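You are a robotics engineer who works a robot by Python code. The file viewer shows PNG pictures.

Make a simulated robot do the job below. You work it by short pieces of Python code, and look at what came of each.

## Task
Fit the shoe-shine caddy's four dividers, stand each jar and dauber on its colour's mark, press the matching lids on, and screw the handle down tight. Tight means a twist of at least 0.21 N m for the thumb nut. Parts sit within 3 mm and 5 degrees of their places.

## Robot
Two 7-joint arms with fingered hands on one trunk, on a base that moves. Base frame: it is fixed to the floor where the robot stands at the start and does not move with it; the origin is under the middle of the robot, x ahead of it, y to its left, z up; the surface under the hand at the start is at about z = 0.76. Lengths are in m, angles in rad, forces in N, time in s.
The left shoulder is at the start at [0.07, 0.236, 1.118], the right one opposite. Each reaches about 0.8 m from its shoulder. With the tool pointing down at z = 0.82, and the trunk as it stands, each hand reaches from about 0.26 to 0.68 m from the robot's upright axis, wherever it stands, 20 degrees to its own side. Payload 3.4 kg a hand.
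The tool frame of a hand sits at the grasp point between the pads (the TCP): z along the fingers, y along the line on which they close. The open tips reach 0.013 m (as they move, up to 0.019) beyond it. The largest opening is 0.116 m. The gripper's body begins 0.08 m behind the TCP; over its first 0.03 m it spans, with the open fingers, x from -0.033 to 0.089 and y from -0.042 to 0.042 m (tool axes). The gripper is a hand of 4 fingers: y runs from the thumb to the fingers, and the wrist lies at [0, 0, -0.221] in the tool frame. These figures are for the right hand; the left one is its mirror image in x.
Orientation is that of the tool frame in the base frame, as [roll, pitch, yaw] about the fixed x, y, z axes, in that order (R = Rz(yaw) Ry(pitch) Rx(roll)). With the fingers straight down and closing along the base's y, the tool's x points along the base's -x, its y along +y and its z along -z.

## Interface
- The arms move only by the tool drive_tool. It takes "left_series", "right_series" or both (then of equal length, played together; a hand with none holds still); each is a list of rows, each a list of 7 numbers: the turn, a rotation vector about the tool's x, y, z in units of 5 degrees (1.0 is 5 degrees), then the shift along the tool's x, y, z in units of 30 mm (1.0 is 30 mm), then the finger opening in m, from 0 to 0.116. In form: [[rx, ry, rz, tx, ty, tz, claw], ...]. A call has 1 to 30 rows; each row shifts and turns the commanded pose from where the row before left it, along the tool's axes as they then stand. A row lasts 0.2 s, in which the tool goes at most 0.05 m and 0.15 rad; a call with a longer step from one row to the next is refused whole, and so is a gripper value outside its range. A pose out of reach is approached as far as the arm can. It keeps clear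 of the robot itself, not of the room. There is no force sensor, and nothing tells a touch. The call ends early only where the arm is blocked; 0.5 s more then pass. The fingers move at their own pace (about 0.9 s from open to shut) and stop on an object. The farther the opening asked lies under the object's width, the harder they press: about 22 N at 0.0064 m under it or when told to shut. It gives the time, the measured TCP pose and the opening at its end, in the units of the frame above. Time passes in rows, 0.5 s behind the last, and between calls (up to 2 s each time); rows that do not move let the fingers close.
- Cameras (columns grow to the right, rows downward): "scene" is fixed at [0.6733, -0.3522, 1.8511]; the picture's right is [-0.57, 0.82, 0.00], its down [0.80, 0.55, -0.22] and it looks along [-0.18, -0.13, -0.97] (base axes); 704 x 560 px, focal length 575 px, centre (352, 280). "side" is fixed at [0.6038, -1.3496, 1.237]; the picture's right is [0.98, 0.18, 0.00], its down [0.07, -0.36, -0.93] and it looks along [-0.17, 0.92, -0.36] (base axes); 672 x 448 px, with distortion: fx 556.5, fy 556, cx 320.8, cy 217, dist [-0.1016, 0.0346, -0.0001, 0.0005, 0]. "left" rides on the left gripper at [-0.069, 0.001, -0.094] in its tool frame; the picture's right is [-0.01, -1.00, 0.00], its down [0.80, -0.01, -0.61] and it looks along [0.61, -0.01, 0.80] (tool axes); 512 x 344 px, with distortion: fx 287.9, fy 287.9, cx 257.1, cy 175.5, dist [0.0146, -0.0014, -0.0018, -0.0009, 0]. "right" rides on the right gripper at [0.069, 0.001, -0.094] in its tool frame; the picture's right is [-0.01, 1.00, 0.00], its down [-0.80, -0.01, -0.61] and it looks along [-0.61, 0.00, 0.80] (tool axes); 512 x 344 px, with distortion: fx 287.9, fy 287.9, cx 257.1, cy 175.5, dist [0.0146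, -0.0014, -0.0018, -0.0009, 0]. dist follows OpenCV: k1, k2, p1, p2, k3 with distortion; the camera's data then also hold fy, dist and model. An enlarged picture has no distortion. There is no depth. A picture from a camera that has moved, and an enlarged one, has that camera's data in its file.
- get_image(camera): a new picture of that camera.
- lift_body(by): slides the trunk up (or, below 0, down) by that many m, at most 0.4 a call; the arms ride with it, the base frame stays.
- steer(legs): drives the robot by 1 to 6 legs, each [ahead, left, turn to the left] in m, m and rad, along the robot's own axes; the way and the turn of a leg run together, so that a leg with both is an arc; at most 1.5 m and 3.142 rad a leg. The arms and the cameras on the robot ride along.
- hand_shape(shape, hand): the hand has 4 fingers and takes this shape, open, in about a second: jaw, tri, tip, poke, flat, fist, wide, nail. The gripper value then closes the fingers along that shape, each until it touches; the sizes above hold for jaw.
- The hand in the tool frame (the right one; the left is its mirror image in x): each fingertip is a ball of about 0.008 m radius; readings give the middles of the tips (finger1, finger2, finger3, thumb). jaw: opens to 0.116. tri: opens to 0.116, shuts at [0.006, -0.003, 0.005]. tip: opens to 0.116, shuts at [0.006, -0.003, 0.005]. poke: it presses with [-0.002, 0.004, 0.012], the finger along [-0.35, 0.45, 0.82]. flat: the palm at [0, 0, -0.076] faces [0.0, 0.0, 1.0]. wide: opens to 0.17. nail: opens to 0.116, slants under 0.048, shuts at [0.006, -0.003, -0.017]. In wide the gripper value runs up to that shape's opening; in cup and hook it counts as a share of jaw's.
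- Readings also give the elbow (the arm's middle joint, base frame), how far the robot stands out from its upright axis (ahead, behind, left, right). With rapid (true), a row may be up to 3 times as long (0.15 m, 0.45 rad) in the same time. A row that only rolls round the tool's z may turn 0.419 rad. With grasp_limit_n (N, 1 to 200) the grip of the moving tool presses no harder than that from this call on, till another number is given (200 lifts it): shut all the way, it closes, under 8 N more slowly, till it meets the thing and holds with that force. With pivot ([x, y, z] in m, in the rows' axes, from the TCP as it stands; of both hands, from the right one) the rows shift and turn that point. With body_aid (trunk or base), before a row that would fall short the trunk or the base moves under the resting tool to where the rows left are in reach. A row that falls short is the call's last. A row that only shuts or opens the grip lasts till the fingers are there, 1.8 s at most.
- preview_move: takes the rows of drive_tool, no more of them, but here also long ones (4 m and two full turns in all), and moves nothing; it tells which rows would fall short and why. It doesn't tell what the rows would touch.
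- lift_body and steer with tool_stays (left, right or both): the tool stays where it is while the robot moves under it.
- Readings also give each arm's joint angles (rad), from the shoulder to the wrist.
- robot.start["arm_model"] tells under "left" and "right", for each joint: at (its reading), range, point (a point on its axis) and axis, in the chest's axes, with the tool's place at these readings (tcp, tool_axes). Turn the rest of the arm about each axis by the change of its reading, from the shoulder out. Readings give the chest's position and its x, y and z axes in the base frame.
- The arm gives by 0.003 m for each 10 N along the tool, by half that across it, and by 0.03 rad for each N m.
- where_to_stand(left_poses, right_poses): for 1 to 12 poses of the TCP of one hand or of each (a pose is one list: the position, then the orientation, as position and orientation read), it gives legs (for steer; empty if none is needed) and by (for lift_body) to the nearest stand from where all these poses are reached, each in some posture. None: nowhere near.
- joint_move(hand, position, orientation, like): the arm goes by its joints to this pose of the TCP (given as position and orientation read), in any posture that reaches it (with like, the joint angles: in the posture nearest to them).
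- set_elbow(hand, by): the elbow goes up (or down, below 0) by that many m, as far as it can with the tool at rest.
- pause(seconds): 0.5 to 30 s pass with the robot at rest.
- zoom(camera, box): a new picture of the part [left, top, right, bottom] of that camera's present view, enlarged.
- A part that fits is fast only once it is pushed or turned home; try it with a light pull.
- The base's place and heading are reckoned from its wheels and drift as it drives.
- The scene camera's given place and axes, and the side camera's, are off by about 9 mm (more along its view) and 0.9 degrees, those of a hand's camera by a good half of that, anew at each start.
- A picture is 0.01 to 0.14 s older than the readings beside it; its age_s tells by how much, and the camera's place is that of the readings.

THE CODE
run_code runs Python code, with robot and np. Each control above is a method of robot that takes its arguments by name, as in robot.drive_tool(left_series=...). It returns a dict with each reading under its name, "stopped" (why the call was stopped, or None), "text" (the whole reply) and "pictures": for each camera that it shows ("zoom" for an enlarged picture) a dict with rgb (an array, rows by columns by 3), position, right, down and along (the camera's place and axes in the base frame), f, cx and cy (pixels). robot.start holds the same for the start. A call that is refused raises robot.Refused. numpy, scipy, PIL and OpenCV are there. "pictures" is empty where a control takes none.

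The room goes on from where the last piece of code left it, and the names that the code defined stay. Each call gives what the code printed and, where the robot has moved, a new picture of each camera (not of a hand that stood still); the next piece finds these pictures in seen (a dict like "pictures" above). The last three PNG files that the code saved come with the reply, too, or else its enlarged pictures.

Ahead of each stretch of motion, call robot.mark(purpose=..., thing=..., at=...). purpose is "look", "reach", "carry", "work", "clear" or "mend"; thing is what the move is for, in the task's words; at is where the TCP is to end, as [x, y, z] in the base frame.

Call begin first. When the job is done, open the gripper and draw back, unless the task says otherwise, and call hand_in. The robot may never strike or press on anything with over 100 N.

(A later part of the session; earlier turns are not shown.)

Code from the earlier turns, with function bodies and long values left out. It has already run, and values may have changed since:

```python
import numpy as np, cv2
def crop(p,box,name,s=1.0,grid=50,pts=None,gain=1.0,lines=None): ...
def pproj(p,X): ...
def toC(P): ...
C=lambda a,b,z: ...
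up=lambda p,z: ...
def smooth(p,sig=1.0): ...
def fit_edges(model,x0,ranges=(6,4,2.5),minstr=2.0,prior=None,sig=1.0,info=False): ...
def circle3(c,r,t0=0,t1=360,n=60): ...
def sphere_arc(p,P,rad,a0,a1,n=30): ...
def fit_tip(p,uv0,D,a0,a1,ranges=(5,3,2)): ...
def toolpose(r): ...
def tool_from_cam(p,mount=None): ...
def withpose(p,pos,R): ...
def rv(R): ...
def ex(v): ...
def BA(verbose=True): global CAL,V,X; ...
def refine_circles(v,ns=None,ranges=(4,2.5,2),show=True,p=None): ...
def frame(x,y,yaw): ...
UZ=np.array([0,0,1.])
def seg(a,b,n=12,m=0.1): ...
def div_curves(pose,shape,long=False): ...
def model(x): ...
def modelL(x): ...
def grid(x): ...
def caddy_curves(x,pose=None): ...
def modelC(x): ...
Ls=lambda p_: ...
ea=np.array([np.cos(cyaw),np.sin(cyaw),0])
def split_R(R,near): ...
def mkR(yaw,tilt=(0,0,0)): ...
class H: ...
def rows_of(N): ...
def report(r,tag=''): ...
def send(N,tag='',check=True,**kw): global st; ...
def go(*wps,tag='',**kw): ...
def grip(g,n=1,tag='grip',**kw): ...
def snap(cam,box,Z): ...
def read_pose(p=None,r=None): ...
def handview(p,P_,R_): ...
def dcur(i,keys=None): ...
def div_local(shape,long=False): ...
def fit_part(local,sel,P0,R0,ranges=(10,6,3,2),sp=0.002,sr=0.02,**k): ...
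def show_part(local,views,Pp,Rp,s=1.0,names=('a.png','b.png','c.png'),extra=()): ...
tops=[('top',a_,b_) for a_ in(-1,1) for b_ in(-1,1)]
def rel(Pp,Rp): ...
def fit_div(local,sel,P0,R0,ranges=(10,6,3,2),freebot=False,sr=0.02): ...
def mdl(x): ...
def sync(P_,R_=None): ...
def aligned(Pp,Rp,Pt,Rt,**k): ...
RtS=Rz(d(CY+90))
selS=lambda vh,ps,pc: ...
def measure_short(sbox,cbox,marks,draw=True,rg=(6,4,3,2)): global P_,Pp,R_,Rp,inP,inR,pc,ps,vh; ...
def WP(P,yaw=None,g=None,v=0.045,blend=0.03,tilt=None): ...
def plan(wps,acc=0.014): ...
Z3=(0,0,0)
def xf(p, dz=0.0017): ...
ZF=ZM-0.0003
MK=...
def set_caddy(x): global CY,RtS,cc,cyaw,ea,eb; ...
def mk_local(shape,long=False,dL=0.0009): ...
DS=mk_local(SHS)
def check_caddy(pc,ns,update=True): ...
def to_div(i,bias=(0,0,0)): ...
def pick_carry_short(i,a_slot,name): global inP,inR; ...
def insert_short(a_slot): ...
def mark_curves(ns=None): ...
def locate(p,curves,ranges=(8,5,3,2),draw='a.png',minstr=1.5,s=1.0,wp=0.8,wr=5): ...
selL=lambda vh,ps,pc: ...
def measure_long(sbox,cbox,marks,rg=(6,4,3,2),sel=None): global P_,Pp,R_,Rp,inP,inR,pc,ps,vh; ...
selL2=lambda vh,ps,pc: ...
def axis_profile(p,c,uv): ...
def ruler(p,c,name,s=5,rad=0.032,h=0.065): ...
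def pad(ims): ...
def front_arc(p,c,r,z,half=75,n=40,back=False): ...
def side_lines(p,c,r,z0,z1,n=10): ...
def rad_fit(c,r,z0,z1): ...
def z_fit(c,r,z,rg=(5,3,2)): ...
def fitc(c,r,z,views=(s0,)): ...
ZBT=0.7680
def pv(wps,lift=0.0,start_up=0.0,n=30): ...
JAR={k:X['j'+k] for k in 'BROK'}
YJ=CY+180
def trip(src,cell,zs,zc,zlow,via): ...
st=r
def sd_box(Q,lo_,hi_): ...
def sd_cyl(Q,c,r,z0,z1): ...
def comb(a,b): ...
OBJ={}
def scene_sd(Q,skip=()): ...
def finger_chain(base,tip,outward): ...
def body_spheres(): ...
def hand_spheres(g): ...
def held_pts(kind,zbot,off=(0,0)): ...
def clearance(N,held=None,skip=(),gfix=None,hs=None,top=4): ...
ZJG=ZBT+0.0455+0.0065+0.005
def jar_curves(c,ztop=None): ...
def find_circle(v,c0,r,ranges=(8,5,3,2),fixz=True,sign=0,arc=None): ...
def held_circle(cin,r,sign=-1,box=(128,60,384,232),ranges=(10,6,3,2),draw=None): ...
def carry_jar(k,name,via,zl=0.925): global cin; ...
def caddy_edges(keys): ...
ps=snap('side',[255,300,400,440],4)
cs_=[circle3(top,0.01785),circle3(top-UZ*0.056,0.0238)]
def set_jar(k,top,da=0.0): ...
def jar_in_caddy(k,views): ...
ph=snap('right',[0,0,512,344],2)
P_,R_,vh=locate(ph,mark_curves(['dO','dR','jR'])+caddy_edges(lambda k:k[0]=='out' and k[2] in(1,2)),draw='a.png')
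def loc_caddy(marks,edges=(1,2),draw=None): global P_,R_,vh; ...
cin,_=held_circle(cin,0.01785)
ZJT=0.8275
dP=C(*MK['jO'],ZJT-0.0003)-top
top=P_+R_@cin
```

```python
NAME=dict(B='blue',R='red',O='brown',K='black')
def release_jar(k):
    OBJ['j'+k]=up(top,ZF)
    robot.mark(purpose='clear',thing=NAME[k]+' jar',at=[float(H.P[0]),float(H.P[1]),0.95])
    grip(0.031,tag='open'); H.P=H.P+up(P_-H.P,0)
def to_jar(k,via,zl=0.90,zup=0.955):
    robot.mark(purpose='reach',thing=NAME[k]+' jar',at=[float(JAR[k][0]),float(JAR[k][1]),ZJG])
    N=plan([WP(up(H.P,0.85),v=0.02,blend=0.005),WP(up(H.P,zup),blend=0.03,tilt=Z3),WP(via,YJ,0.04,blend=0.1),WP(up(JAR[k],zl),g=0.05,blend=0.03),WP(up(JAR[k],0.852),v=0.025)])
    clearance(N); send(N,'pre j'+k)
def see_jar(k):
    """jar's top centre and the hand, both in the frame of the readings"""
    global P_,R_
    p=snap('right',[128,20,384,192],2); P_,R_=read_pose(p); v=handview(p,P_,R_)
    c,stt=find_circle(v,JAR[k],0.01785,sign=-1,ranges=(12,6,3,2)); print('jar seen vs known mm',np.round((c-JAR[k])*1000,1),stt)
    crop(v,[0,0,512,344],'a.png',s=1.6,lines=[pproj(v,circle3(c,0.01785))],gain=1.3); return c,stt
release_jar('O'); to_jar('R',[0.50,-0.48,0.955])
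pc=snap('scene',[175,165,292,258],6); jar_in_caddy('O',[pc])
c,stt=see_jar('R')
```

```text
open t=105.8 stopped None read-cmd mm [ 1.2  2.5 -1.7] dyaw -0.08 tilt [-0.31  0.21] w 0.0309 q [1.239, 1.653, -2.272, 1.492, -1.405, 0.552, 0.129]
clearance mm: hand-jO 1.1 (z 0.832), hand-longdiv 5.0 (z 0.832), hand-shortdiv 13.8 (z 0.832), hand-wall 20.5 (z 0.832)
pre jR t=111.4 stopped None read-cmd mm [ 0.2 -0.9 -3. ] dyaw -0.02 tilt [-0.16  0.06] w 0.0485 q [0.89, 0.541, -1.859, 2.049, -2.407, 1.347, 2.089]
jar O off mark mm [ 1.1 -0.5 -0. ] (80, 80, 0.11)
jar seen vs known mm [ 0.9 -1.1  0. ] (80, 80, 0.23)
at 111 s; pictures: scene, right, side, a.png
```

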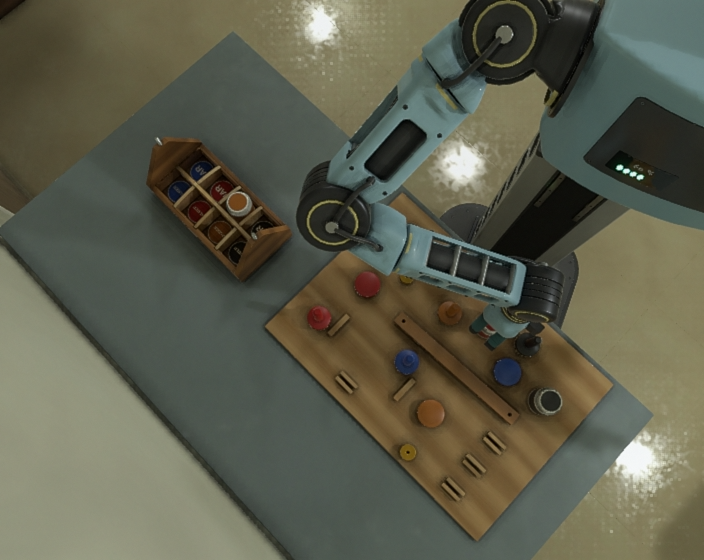

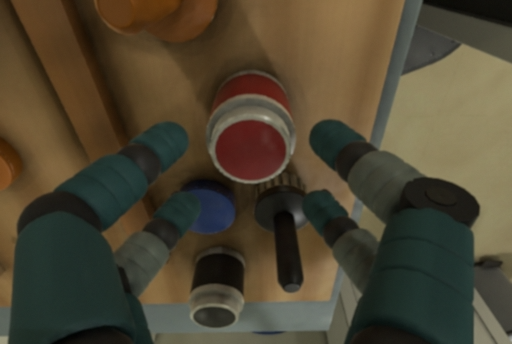

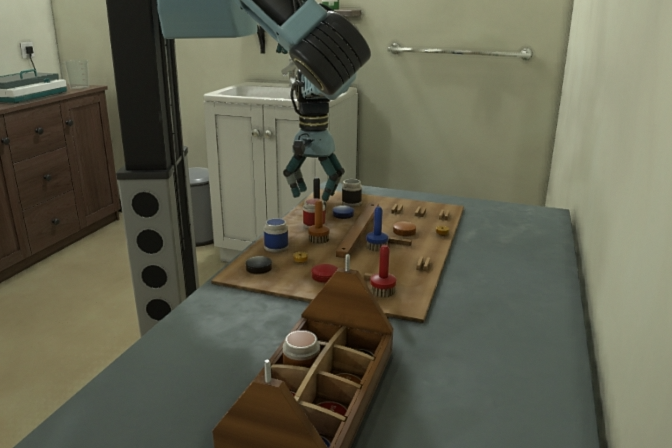

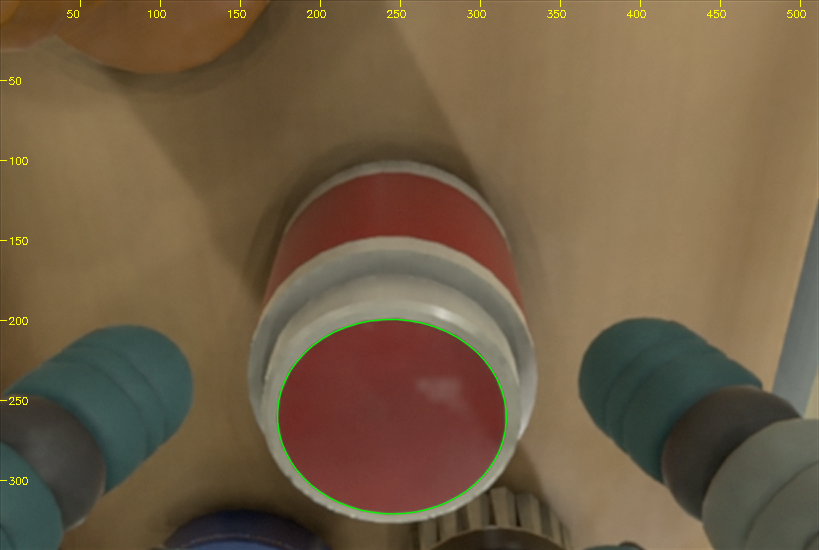

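```python
def grasp_jar(k,c):
    sync(P_); N=plan([WP(up(c,0.843),v=0.012,blend=0.003),WP(up(c,ZJG+0.0003),g=0.046,v=0.012)]); clearance(N); send(N,'down')
    x,stt=held_circle(np.array([0,0,0.001]),0.01785)
    assert stt[0]>60 and stt[2]<0.5 and np.abs(x).max()<0.0035,'jar not between the fingers'
    r=grip(0.0,tag='close',grasp_limit_n=16); print(r['right_fingertips'])
def place_jar(k,marks,edges):
    global cin,top
    loc_caddy(marks,edges); cin,_=held_circle(cin,0.01785); top=P_+R_@cin; print('jar top',toC(top))
    sync(P_); dP=C(*MK['j'+k],ZJT+0.004)-top
    N=plan([WP(H.P+[dP[0],dP[1],-0.005],v=0.008,blend=0.002),WP(H.P+dP,v=0.016)])
    m=clearance(N,held_pts('j',0.056+cin[2],cin[:2]),skip=('j'+k,),gfix=0.021); assert m>0.0005; send(N,'lower')
    loc_caddy(marks,edges); top=P_+R_@cin; print('jar top',toC(top))
    dP=C(*MK['j'+k],ZJT-0.0004)-top
    go(WP(H.P+[dP[0],dP[1],-0.001],v=0.003,blend=0),WP(H.P+dP,v=0.003),tag='set')
    loc_caddy(marks,edges,draw='a.png'); cin,_=held_circle(cin,0.01785); top=P_+R_@cin; print('jar top',toC(top))
grasp_jar('R',c)
carry_jar('R','red jar',[0.49,-0.52,0.975],0.93)
place_jar('R',['jB','dB','dR'],(0,1,2))
```

```text
clearance mm: hand-jR 5.0 (z 0.825), hand-dO 28.0 (z 0.825), hand-dK 35.9 (z 0.825), hand-top 44.3 (z 0.825)
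down t=112.4 stopped None read-cmd mm [-0.8  2.   0. ] dyaw -0.02 tilt [-0.14  0.18] w 0.046 q [0.871, 0.515, -1.894, 1.969, -2.429, 1.286, 2.082]
in tool mm [0.4 0.7 0.7] (80, 80, 0.11)
close t=113.8 stopped None read-cmd mm [ 0.8  0.2 -0.5] dyaw -0.02 tilt [-0.16  0.06] w 0.022 q [0.873, 0.517, -1.892, 1.97, -2.429, 1.286, 2.082]
[[0.0186, 0.0206, 0.0054], [-0.0194, 0.0194, 0.0051], [-0.0193, -0.0182, 0.0044], [0.0192, -0.017, 0.0036]]
lift t=114.8 stopped None read-cmd mm [-0.  -0.2  0.7] dyaw -0.02 tilt [-0.16  0.06] w 0.0204 q [0.897, 0.539, -1.873, 2.04, -2.407, 1.333, 2.091]
in tool mm [0.  1.  1.5] (80, 80, 0.14)
clearance mm: held-longdiv 8.4 (z 0.879), held-jO 14.5 (z 0.879), held-shortdiv 16.5 (z 0.879), held-stud 19.4 (z 0.977)
carry t=120.6 stopped None read-cmd mm [-0.6  0.9  0.9] dyaw -0.02 tilt [-0.05  0.04] w 0.0204 q [1.241, 1.819, -2.124, 1.428, -1.29, 0.728, -0.152]
locate (231, 444, 0.37) vs read mm [-1.2 -0.2 -0.1] | true-cmd mm [-1.6 -0.4  0.9] dyaw -0.09 tilt [-0.04 -0.02]
in tool mm [-0.3  0.4  1.9] (80, 80, 0.19)
jar top [-0.0303 -0.0318  0.878 ]
clearance mm: held-wall 3.2 (z 0.854), held-shortdiv 3.2 (z 0.863), held-longdiv 3.2 (z 0.867), hand-longdiv 7.8 (z 0.833)
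lower t=122.1 stopped None read-cmd mm [1.4 1.5 0.5] dyaw -0.02 tilt [-0.05  0.04] w 0.0193 q [1.211, 1.637, -2.297, 1.283, -1.045, 0.571, -0.265]
locate (207, 444, 0.41) vs read mm [-0.3  0.1  0.8] | true-cmd mm [0.7 1.3 1.4] dyaw -0.05 tilt [-0.03  0.03]
jar top [-0.0286 -0.0295  0.8329]
set t=123.0 stopped None read-cmd mm [0.3 1.8 0.8] dyaw -0.02 tilt [-0.05  0.04] w 0.0193 q [1.201, 1.614, -2.316, 1.262, -0.995, 0.553, -0.297]
locate (200, 444, 0.47) vs read mm [-0.6  0.5  0.6] | true-cmd mm [0.4 1.2 2.2] dyaw -0.03 tilt [-0.05  0.05]
in tool mm [-0.2  0.4  1.9] (80, 80, 0.18)
jar top [-0.0302 -0.0304  0.8279]
at 123 s; pictures: scene, right, side, a.png
```

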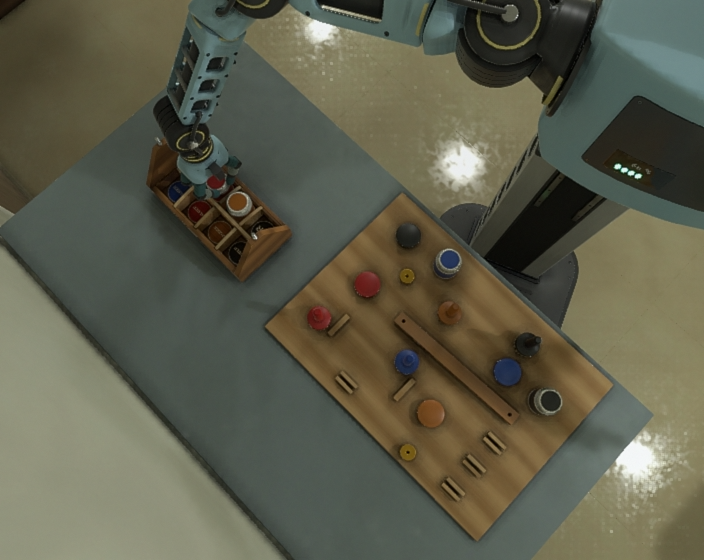

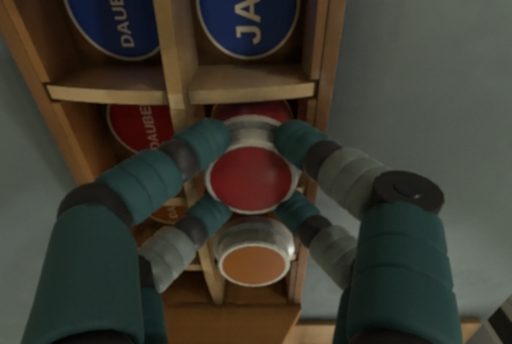

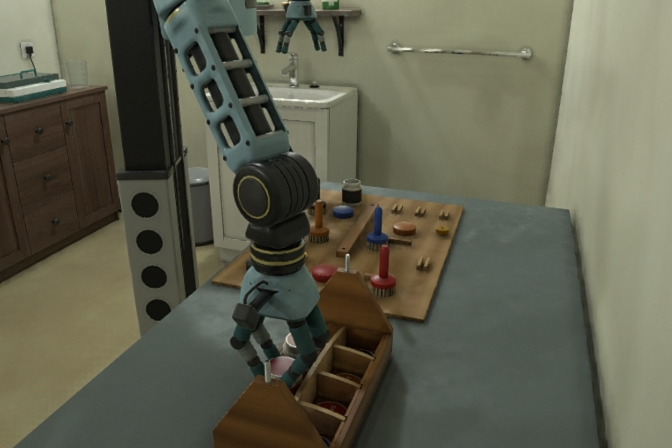

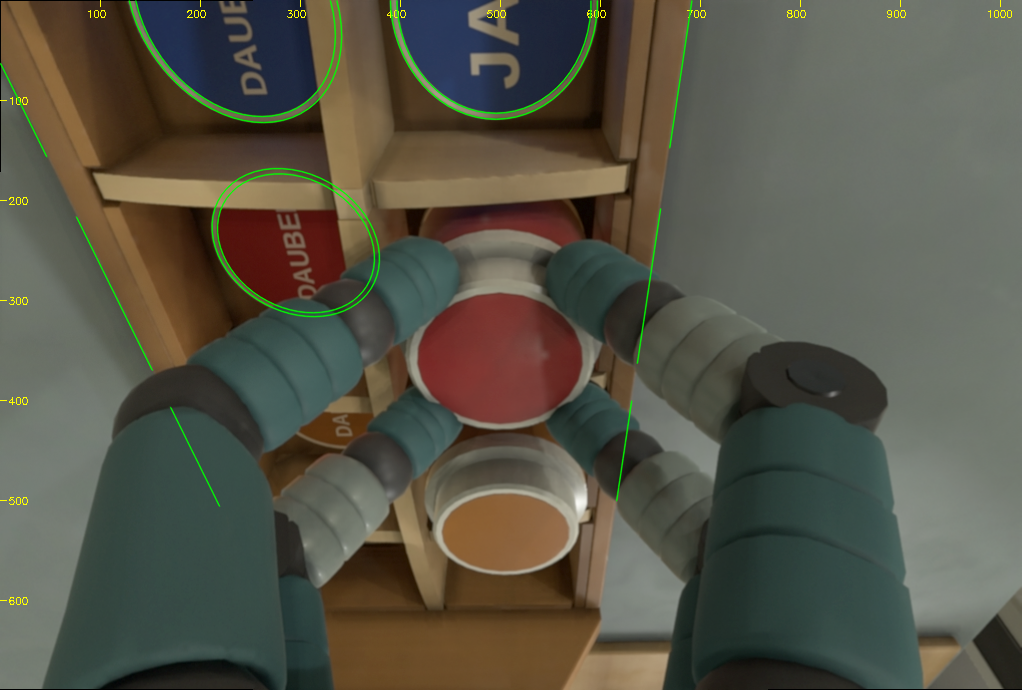

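```python
_bs=body_spheres
def body_spheres(): return _bs()+[[x,y,-0.081,0.0] for x in(-0.033,0.033) for y in np.linspace(-0.034,0.034,15)]
def static_clear(P,yaw,g,tilt=Z3,skip=(),hs=None,top=4):
    S=(hs or hand_spheres)(g); Q=np.array(P)+S[:,:3]@mkR(yaw,tilt).T
    o={k:(v-S[:,3]).min() for k,v in scene_sd(Q,skip).items()}; return ', '.join('%s %.1f'%(k,v*1000) for k,v in sorted(o.items(),key=lambda kv:kv[1])[:top])
for dy in(0,3,5,7,10): print(dy,static_clear(C(*MK['jB'],0.828),YJ+dy,0.031),'|',static_clear(C(*MK['jK'],0.828),YJ-dy,0.031))
release_jar('R'); ZJG=ZBT+0.0455+0.0055+0.005
to_jar('B',[0.47,-0.52,0.95],zl=0.875,zup=0.95)
pc=snap('scene',[165,155,282,248],6); jar_in_caddy('R',[pc])
c,stt=see_jar('B')
```

```text
0 stud 1.1, gable 2.0, longdiv 6.0, shortdiv 10.0 | stud 1.1, gable 2.0, longdiv 6.0, shortdiv 10.0
3 stud 2.7, gable 3.3, longdiv 6.1, shortdiv 9.5 | stud 2.6, gable 3.3, longdiv 6.1, shortdiv 9.5
5 gable 2.4, stud 3.9, longdiv 6.2, shortdiv 9.2 | gable 2.4, stud 3.9, longdiv 6.2, shortdiv 9.2
7 gable 1.4, stud 4.5, longdiv 6.4, shortdiv 9.0 | gable 1.4, stud 4.5, longdiv 6.4, shortdiv 9.0
10 gable -0.0, stud 5.7, longdiv 6.8, shortdiv 8.8 | gable -0.0, stud 5.7, longdiv 6.8, shortdiv 8.8
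open t=124.1 stopped None read-cmd mm [0.4 1.9 1.3] dyaw -0.02 tilt [-0.05  0.04] w 0.031 q [1.201, 1.616, -2.314, 1.262, -0.998, 0.555, -0.295]
clearance mm: hand-jR 1.2 (z 0.832), hand-longdiv 4.2 (z 0.832), hand-shortdiv 13.0 (z 0.832), hand-jO 18.7 (z 0.832)
pre jB t=128.7 stopped None read-cmd mm [ 0.5  0.1 -0.1] dyaw -0.02 tilt [-0.16  0.06] w 0.0489 q [0.716, 1.018, -1.934, 2.363, -2.724, 1.267, 2.03]
jar R off mark mm [-0.5 -0.4 -0. ] (80, 80, 0.15)
jar seen vs known mm [-0.3 -0.7  0. ] (80, 80, 0.2)
at 129 s; pictures: scene, right, side, a.png
```

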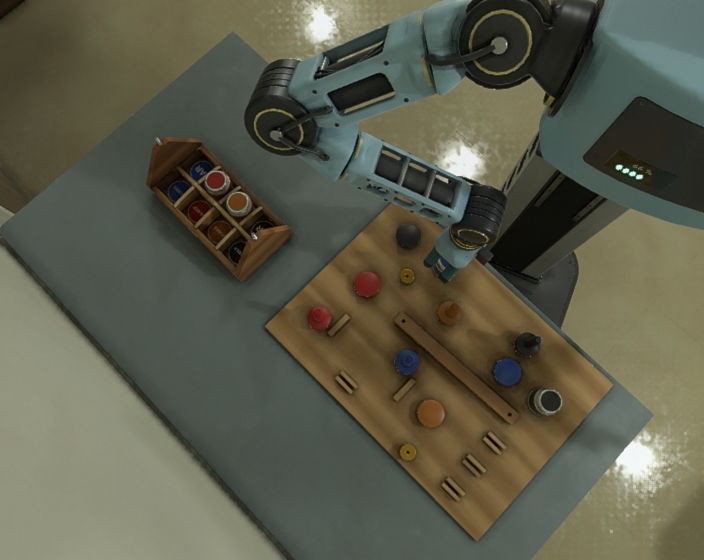

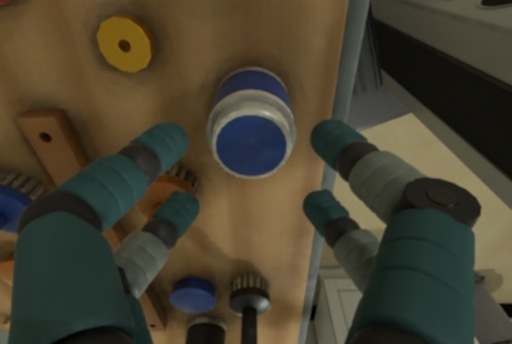

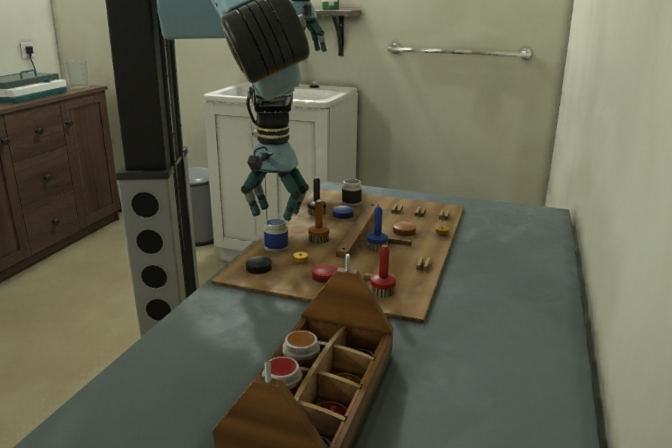

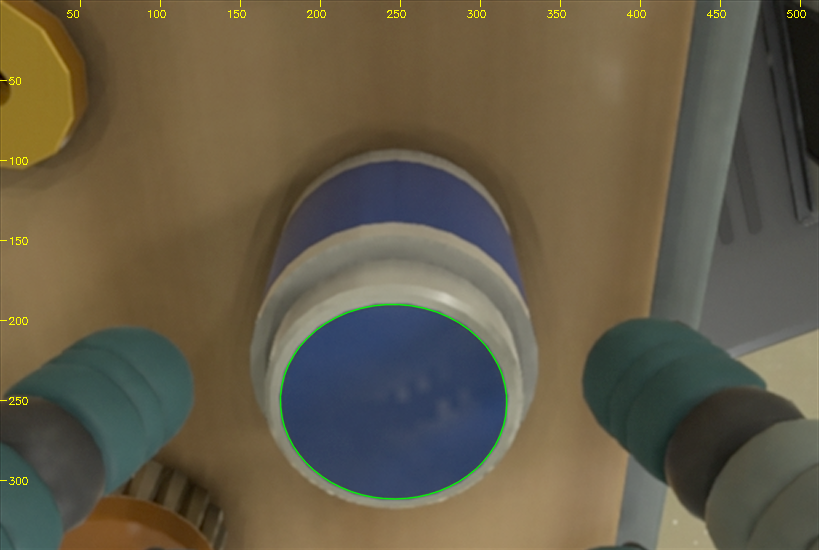

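```python
def visible(v,P3,hand=None,skip=()):
    """which points does the camera see? hand=(P,R,spheres)"""
    o=np.array(v['position']); D=o-P3; L=np.linalg.norm(D,axis=1); U=D/L[:,None]; vis=np.ones(len(P3),bool)
    ts=np.r_[np.arange(0.003,0.16,0.002)]
    Q=(P3[:,None,:]+ts[None,:,None]*U[:,None,:]); sdv=np.min(list(scene_sd(Q.reshape(-1,3),tuple(skip)+('top',)).values()),0).reshape(len(P3),-1)
    vis&=~((sdv<0.0003)&(ts[None]<L[:,None]-0.02)).any(1)
    if hand is not None:
        Ph,Rh,S=hand; Cs_=Ph+S[:,:3]@Rh.T; keep=np.linalg.norm(Cs_-o,axis=1)>S[:,3]+0.012; Cs_,rs_=Cs_[keep],S[keep,3]
        w=Cs_[None]-P3[:,None]; t=(w*U[:,None]).sum(2); dist=np.linalg.norm(w-t[...,None]*U[:,None],axis=2)
        vis&=~((dist<rs_[None]+0.0015)&(t>0)&(t<L[:,None])).any(1)
    return vis
def cull(v,curves,hand=None,skip=()):
    out=[]; Hh,Ww=v['rgb'].shape[:2]
    for c in curves:
        c,sg=c if isinstance(c,tuple) else (c,0)
        front=((c-v['position'])@v['along'])>0.03; uv=pproj(v,c); ok=front&(uv[:,0]>8)&(uv[:,0]<Ww-8)&(uv[:,1]>8)&(uv[:,1]<Hh-8)
        if not ok.any(): continue
        ok&=visible(v,c,hand,skip); i=0
        while i<len(c):
            if ok[i]:
                j=i
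                while j<len(c) and ok[j]: j+=1
                if j-i>=4: out.append((c[i:j],sg))
                i=j
            else: i+=1
    return out
PLACED={}   # landmarks in the caddy: name -> list of curves
PLACED['jO']=[(circle3(C(0.0311,-0.0305,ZJT),0.01785,n=80),-1)]; PLACED['jR']=[(circle3(C(-0.0305,-0.0304,ZJT),0.01785,n=80),-1)]
def short_div_edges():
    out=[]
    for a_ in(-0.06,0,0.06):
        for k in tops: out.append(C(a_,0,ZF+0.0002)+DS[k]@RtS.T)
    return out
HS=[hand_spheres]; HELD=[np.zeros((0,4))]
def loc_caddy(draw=None,skip=(),Z=2):
    global P_,R_,vh
    ph=snap('right',[0,0,512,344],Z); P0,R0=read_pose(ph); v=handview(ph,P0,R0)
    cur=mark_curves()+caddy_edges(lambda k:k[0] in('out','lin','gin','gout'))+short_div_edges()+[c for L_ in PLACED.values() for c in L_]
    cur=cull(v,cur,(P0,R0,np.vstack([HS[0](st['right_gripper_width']),HELD[0]])),skip)
    P_,R_,vh=locate(ph,cur,draw=draw,ranges=(7,5,3,2))
def carry_jar(k,name,via,zl=0.925,dyaw=0,da=0):
    global cin
    tgt=C(MK['j'+k][0]+da,MK['j'+k][1],0.892)
    robot.mark(purpose='carry',thing=name,at=[float(v) for v in C(*MK['j'+k],0.828)])
    go(WP(H.P+[0,0,0.02],v=0.012),tag='lift')
    cin,stt=held_circle(np.array([0,0,0.001]),0.01785)
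    assert stt[0]>60 and stt[2]<0.5 and np.abs(cin).max()<0.004,'jar not held'
    del OBJ['j'+k]
    N=plan([WP(up(H.P,zl),blend=0.015),WP(via,blend=0.1),WP(up(tgt,0.98),YJ+dyaw,blend=0.03),WP(tgt,v=0.03)])
    m=clearance(N,held_pts('j',0.0572),gfix=0.022); assert m>0.001
    HELD[0]=np.array([[0,0,z,0.0238] for z in(0.015,0.03,0.04)])
    send(N,'carry')
grasp_jar('B',c)
carry_jar('B','blue jar',[0.46,-0.58,0.975],0.868,3.5,0.003)
loc_caddy(draw='a.png'); cin,_=held_circle(cin,0.01785); top=P_+R_@cin; print('jar top',toC(top))
ps=snap('side',[215,320,327,395],6); pc=snap('scene',[135,115,252,208],6)
cs_=[circle3(top,0.01785),circle3(top-UZ*0.056,0.0238)]
crop(ps,[0,0,680,450],'b.png',s=1.4,gain=1.5,lines=[pproj(ps,c) for c in cs_]); crop(pc,[0,0,700,560],'c.png',s=1.4,gain=1.5,lines=[pproj(pc,c) for c in cs_])
```

```text
clearance mm: hand-jB 5.3 (z 0.824), hand-dO 34.0 (z 0.824), hand-n1 39.2 (z 0.824), hand-top 43.3 (z 0.824)
down t=130.4 stopped None read-cmd mm [-0.8 -0.6 -2.3] dyaw -0.02 tilt [-0.16  0.06] w 0.0458 q [0.703, 0.974, -1.967, 2.26, -2.751, 1.196, 2.044]
in tool mm [-0.3  1.  -0.8] (80, 80, 0.12)
close t=132.0 stopped None read-cmd mm [ 2.3 -1.3 -1.3] dyaw -0.02 tilt [-0.16  0.06] w 0.025 q [0.705, 0.976, -1.967, 2.264, -2.751, 1.197, 2.044]
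[[0.019, 0.0189, 0.0037], [-0.0191, 0.0197, 0.004], [-0.0197, -0.0187, 0.0038], [0.018, -0.0179, 0.0041]]
lift t=133.2 stopped None read-cmd mm [ 2.1 -1.  -1.4] dyaw -0.02 tilt [-0.16  0.06] w 0.0231 q [0.721, 1.007, -1.953, 2.335, -2.733, 1.241, 2.035]
in tool mm [-0.5  0.2  0.5] (80, 80, 0.19)
clearance mm: hand-gable 8.8 (z 0.892), held-gable 10.7 (z 0.917), hand-stud 11.2 (z 0.895), held-jR 14.8 (z 0.892)
NOT MOVED: right hand would fall short: row 4 (row 4: joint 4 at its end (1 is at the shoulder); short by 0.012 m and 0.0 rad; another posture of the arm reaches the last pose; with body_aid the robot looks for a place from which the rows are in reach)
right fingertips at the last pose, as now bent (base frame): [[0.428, -0.89, 0.888], [0.432, -0.852, 0.888], [0.469, -0.857, 0.888], [0.463, -0.894, 0.888]]
Traceback (most recent call last):
  File "code66", line 55, in <module>
    carry_jar('B','blue jar',[0.46,-0.58,0.975],0.868,3.5,0.003)
    ~~~~~~~~~^^^^^^^^^^^^^^^^^^^^^^^^^^^^^^^^^^^^^^^^^^^^^^^^^^^
  File "code66", line 53, in carry_jar
    send(N,'carry')
    ~~~~^^^^^^^^^^^
  File "code27", line 46, in send
    if 'right hand would fall short' in pv: print('NOT MOVED:',pv['text']); raise RuntimeError('preview')
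                                                                            ^^^^^^^^^^^^^^^^^^^^^^^^^^^^^
RuntimeError: preview
at 133 s; pictures: scene, right, side, 596_zoom.png, 600_zoom.png
```

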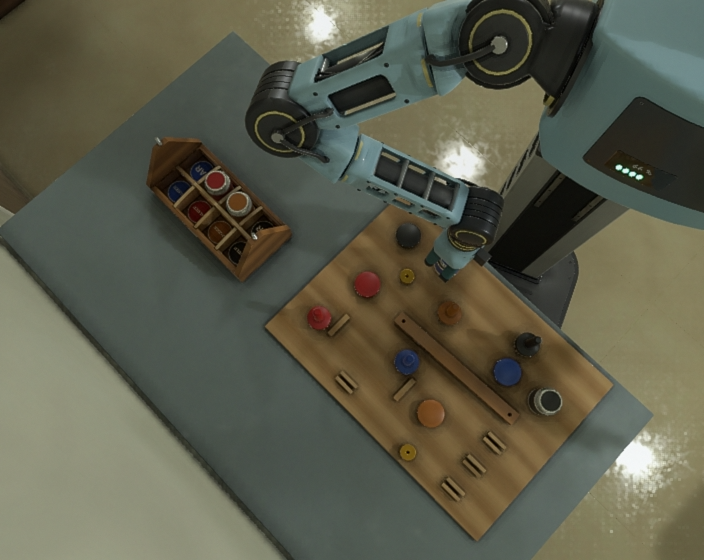

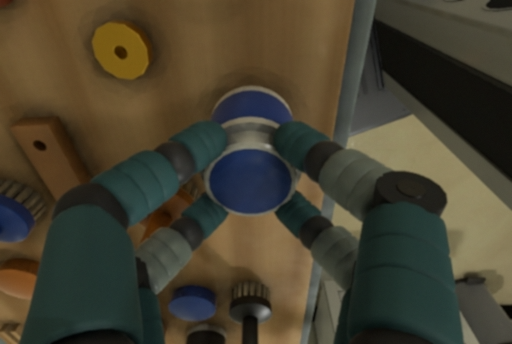

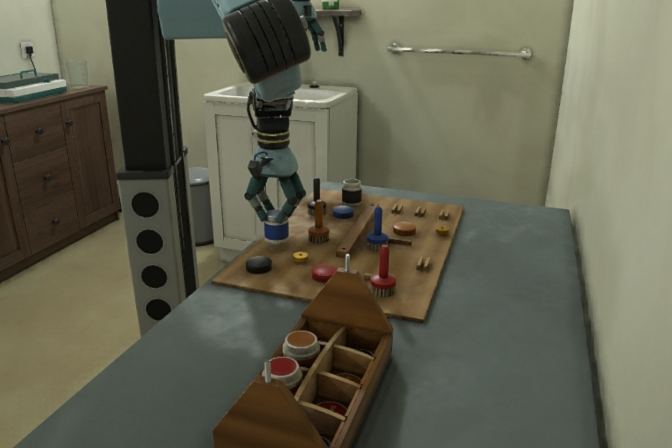

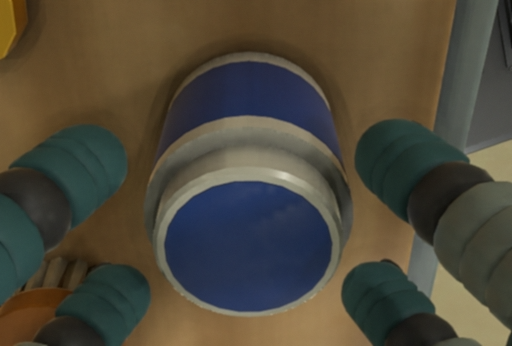

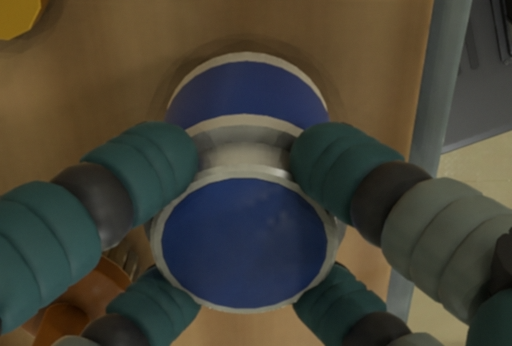

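```python
tgt=C(MK['jB'][0]+0.003,MK['jB'][1],0.892)
N=plan([WP([0.44,-0.44,0.885],blend=0.06),WP([0.485,-0.57,0.975],blend=0.06),WP(up(tgt,0.98),YJ+3.5,blend=0.03),WP(tgt,v=0.03)])
m=clearance(N,held_pts('j',0.0572),gfix=0.022); assert m>0.003
send(N,'carry')
loc_caddy(draw='a.png'); cin,_=held_circle(cin,0.01785); top=P_+R_@cin; print('jar top',toC(top))
ps=snap('side',[215,320,327,395],6); pc=snap('scene',[135,115,252,208],6)
cs_=[circle3(top,0.01785),circle3(top-UZ*0.056,0.0238)]
crop(ps,[0,0,680,450],'b.png',s=1.4,gain=1.5,lines=[pproj(ps,c) for c in cs_]); crop(pc,[0,0,700,560],'c.png',s=1.4,gain=1.5,lines=[pproj(pc,c) for c in cs_])
```

```text
clearance mm: hand-gable 8.8 (z 0.892), held-gable 10.7 (z 0.918), hand-stud 11.2 (z 0.895), held-jR 14.8 (z 0.892)
carry t=138.4 stopped None read-cmd mm [ 0.7 -0.1 -0.3] dyaw -0.14 tilt [-0.09  0.22] w 0.0233 q [1.25, 1.778, -2.157, 1.189, -1.059, 0.796, -0.492]
locate (283, 286, 0.33) vs read mm [-0.8 -0.8  0.3] | true-cmd mm [ 0.2 -1.1  1.1] dyaw -0.22 tilt [-0.08  0.16]
in tool mm [-0.3 -0.   0.9] (80, 80, 0.29)
jar top [-0.0878 -0.0296  0.8921]
at 138 s; pictures: scene, right, side, a.png, b.png, c.png
```

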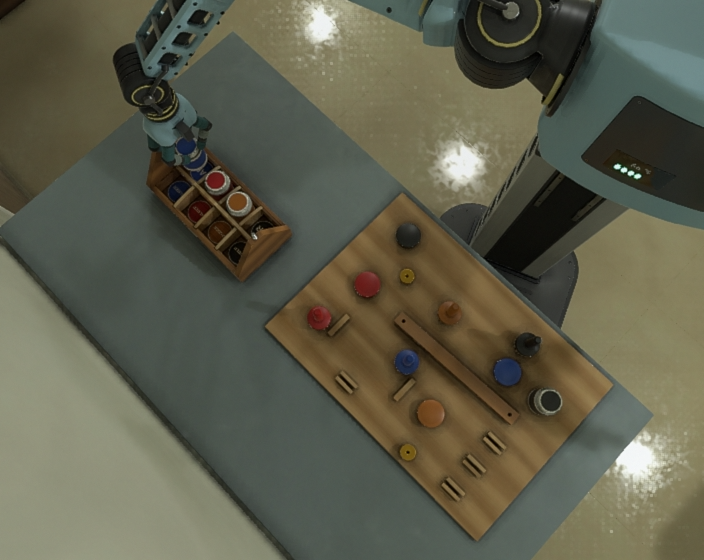

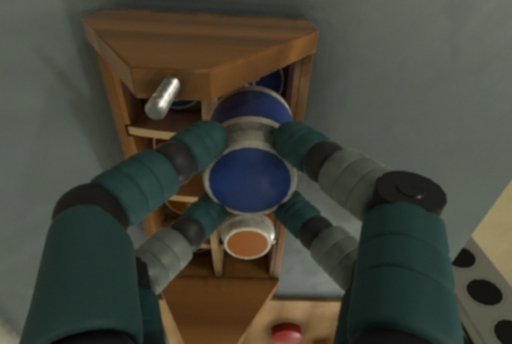

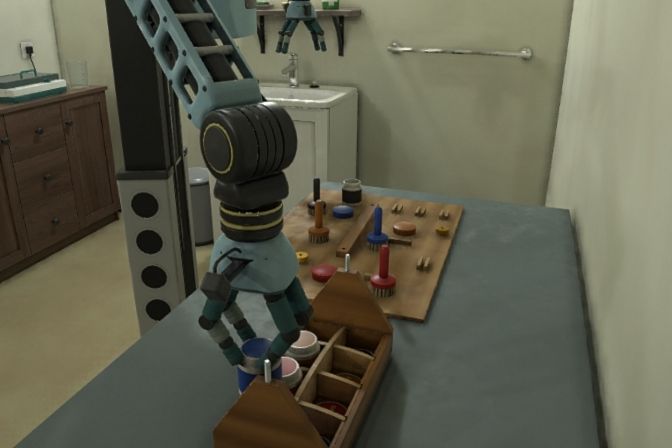

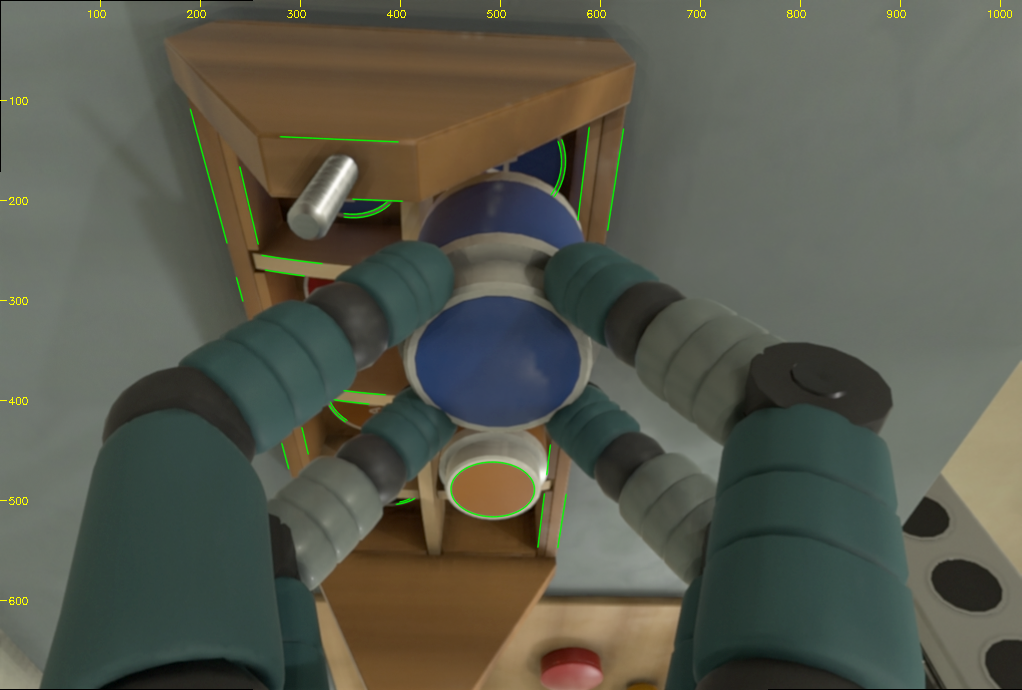

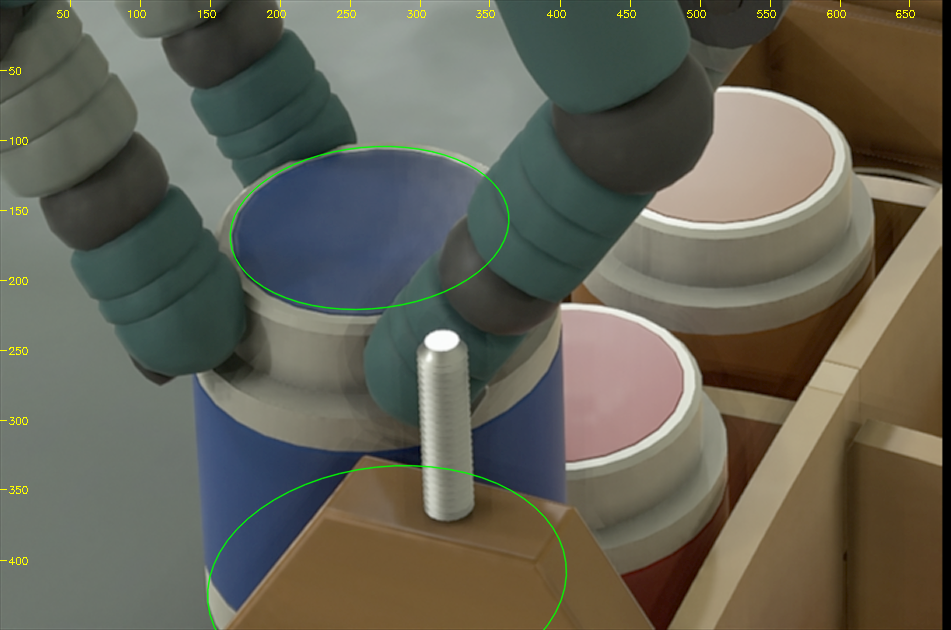

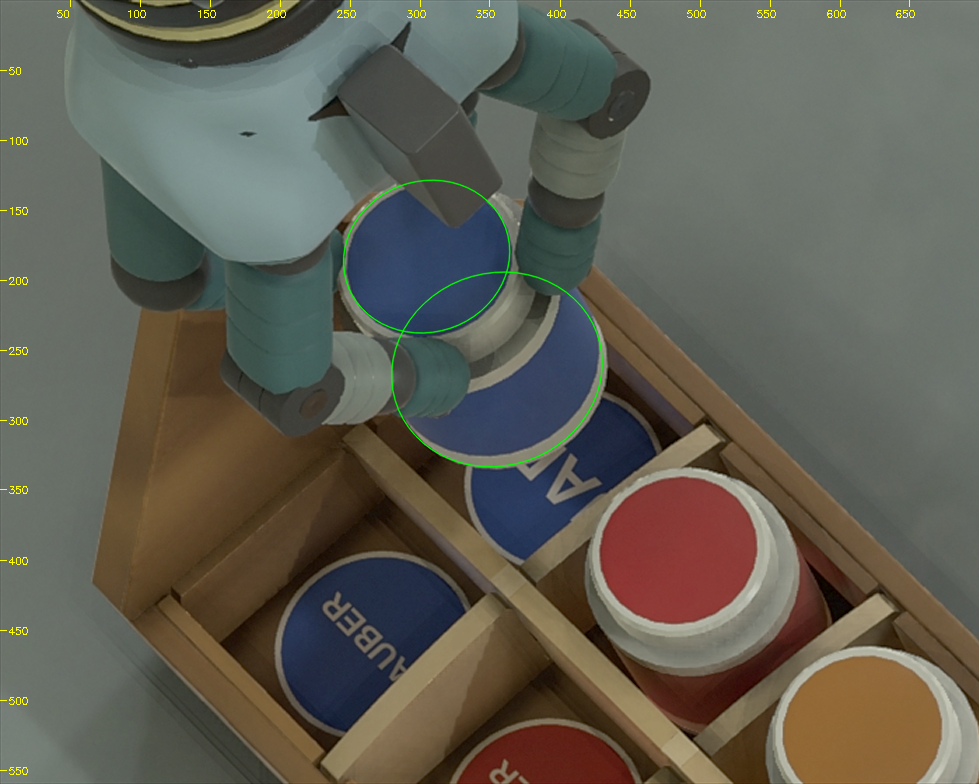

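```python
def place_jar(k,pre=-0.0005):
    global cin,top
    sync(P_); dP=C(MK['j'+k][0]+pre,MK['j'+k][1],ZJT+0.004)-top
    N=plan([WP(H.P+[dP[0],dP[1],-0.012],v=0.012,blend=0.003),WP(H.P+dP,v=0.016)])
    m=clearance(N,held_pts('j',0.056+cin[2],cin[:2]),gfix=0.021); assert m>0.0005; send(N,'lower')
    loc_caddy(); cin,_=held_circle(cin,0.01785); top=P_+R_@cin; print('jar top',toC(top))
    dP=C(*MK['j'+k],ZJT-0.0006)-top; assert np.linalg.norm(dP[:2])<0.004 and abs(dP[2]+0.0046)<0.003
    go(WP(H.P+[dP[0],dP[1],-0.001],v=0.003,blend=0),WP(H.P+dP,v=0.003),tag='set')
    loc_caddy(draw='a.png'); cin,_=held_circle(cin,0.01785); top=P_+R_@cin; print('jar top',toC(top))
place_jar('B')
pc=snap('scene',[135,115,252,208],6); ps=snap('side',[215,320,327,395],6)
crop(pc,[0,0,700,560],'c.png',s=1.4,gain=1.5,lines=[pproj(pc,circle3(C(*MK['jB'],ZJT),0.01785))]); crop(ps,[0,0,680,450],'b.png',s=1.4,gain=1.5)
```

```text
clearance mm: hand-gable 2.3 (z 0.832), held-longdiv 3.2 (z 0.859), held-wall 3.2 (z 0.853), held-endliner 3.2 (z 0.853)
lower t=140.0 stopped None read-cmd mm [ 0.6  0.5 -0.3] dyaw -0.20 tilt [-0.24 -0.06] w 0.0233 q [1.124, 1.489, -2.45, 0.951, -0.429, 0.623, -0.819]
locate (253, 267, 0.19) vs read mm [ 0.4  0.  -0.2] | true-cmd mm [ 0.6 -0.4 -0.1] dyaw -0.24 tilt [-0.22 -0.03]
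in tool mm [-0.4 -0.   1. ] (48, 80, 0.24)
jar top [-0.0907 -0.0293  0.8313]
set t=140.8 stopped None read-cmd mm [ 1.7  0.3 -1. ] dyaw -0.26 tilt [-0.36 -0.11] w 0.0234 q [1.103, 1.477, -2.45, 0.948, -0.398, 0.611, -0.833]
locate (241, 258, 0.3) vs read mm [-1.5 -0.9  1.2] | true-cmd mm [ 0.4 -0.3  1.4] dyaw -0.24 tilt [-0.37 -0.15]
in tool mm [-0.5 -0.   1.1] (49, 80, 0.24)
jar top [-0.0898 -0.0303  0.8284]
at 141 s; pictures: scene, right, side, a.png, c.png, b.png
```

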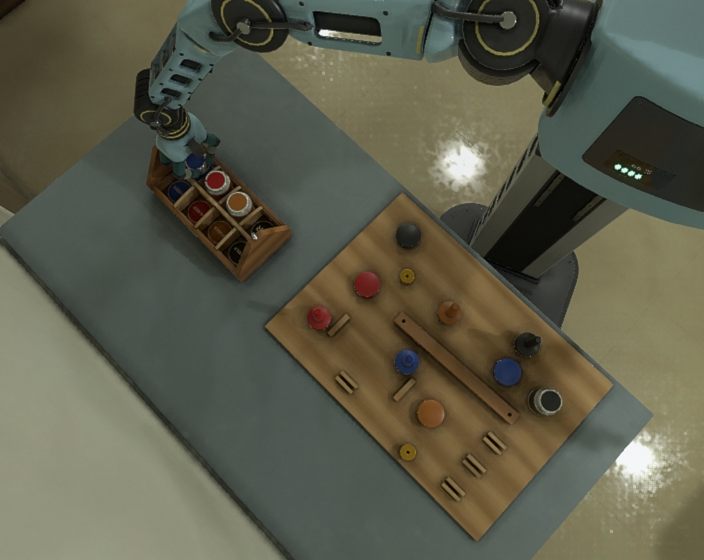

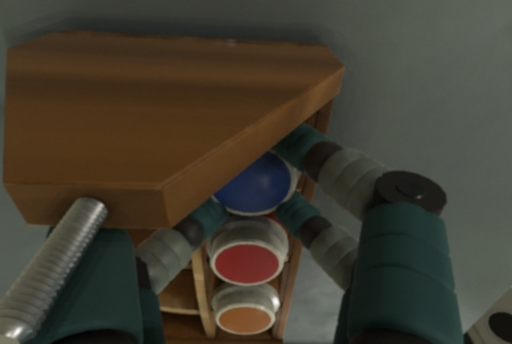

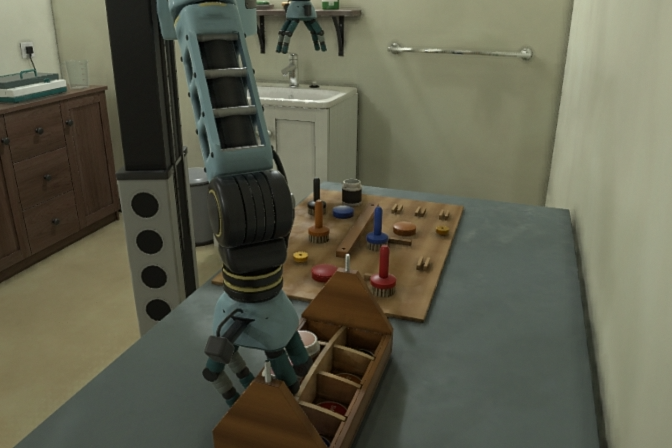

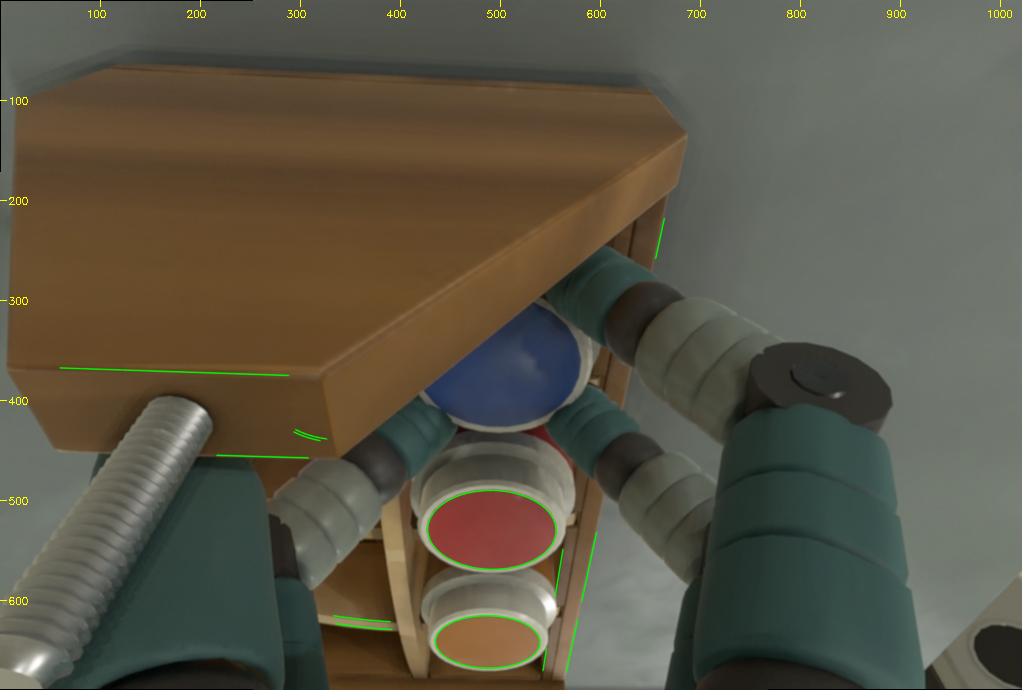

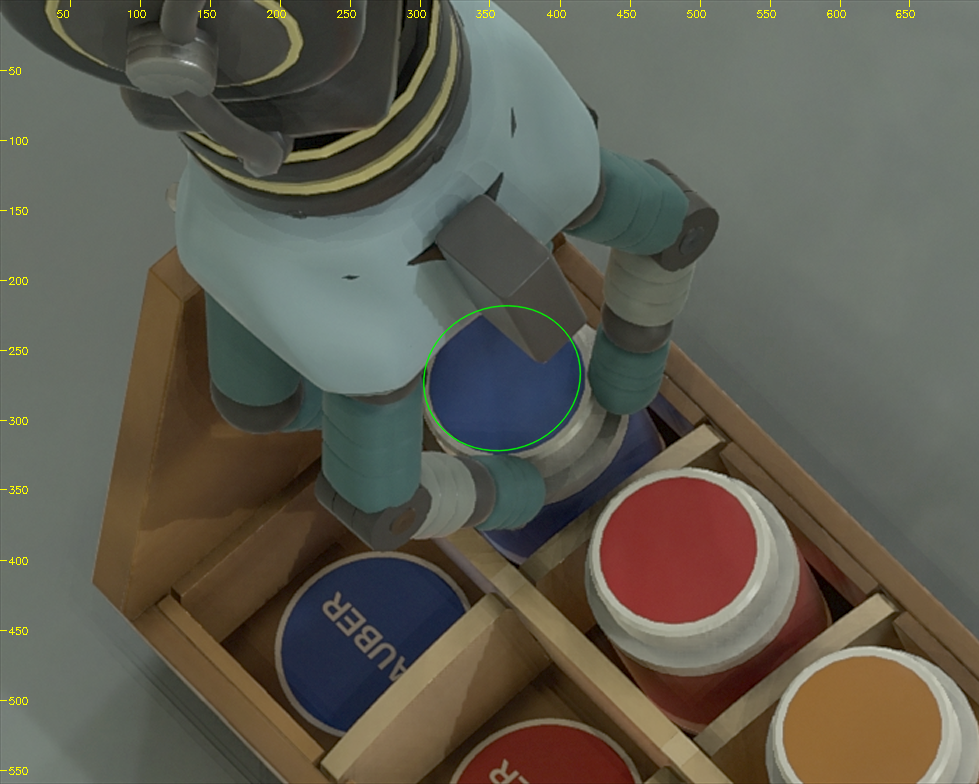

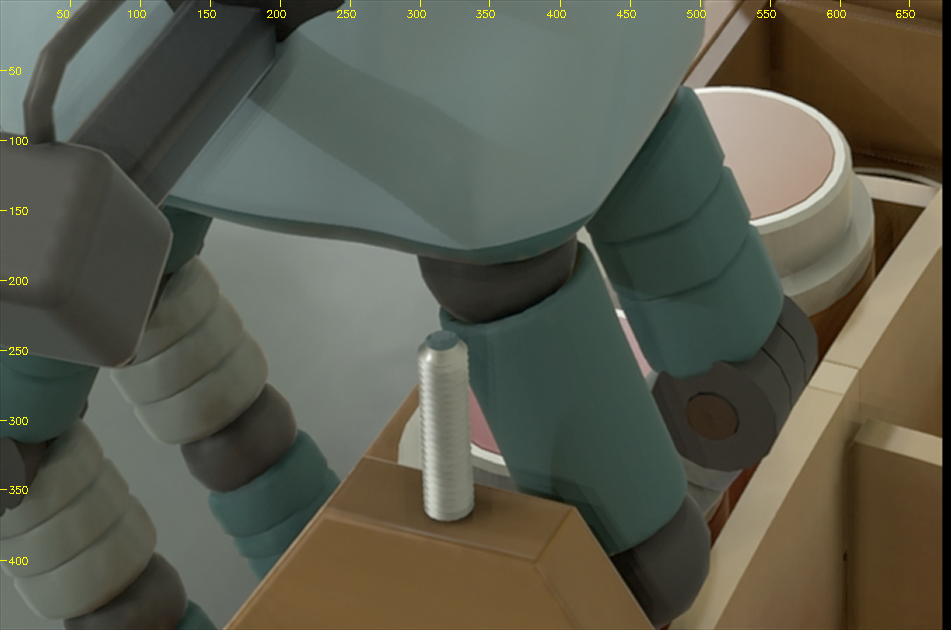

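```python
def to_jar(k,via,zl=0.90,zup=0.955,away=0.0):
    robot.mark(purpose='reach',thing=NAME[k]+' jar',at=[float(JAR[k][0]),float(JAR[k][1]),ZJG])
    N=plan([WP(up(H.P,0.845),v=0.015,blend=0.004),WP(up(H.P,zup)+ea*away,blend=0.03,tilt=Z3),WP(via,YJ,0.04,blend=0.1),WP(up(JAR[k],zl),g=0.05,blend=0.03),WP(up(JAR[k],0.852),v=0.025)])
    clearance(N); send(N,'pre j'+k)
release_jar('B'); HELD[0]=np.zeros((0,4))
to_jar('K',[0.54,-0.45,0.955],zl=0.90,away=0.03)
pc=snap('scene',[145,130,262,223],6); x=jar_in_caddy('B',[pc]); PLACED['jB']=[(circle3(up(x,ZJT),0.01785,n=80),-1)]
c,stt=see_jar('K')
```

```text
open t=142.0 stopped None read-cmd mm [ 1.7  0.4 -1.5] dyaw -0.20 tilt [-0.36 -0.11] w 0.0311 q [1.101, 1.475, -2.45, 0.946, -0.398, 0.611, -0.833]
clearance mm: hand-jB 1.4 (z 0.832), hand-gable 2.8 (z 0.832), hand-stud 4.9 (z 0.832), hand-longdiv 9.9 (z 0.832)
pre jK t=148.6 stopped None read-cmd mm [ 0.6  1.4 -4. ] dyaw -0.25 tilt [-0.13 -0.07] w 0.0491 q [0.853, 0.021, -1.62, 1.382, -2.274, 1.396, 1.838]
jar B off mark mm [ 1.1 -0.5 -0. ] (80, 80, 0.12)
jar seen vs known mm [-0.6 -1.   0. ] (80, 80, 0.33)
at 149 s; pictures: scene, right, side, a.png
```

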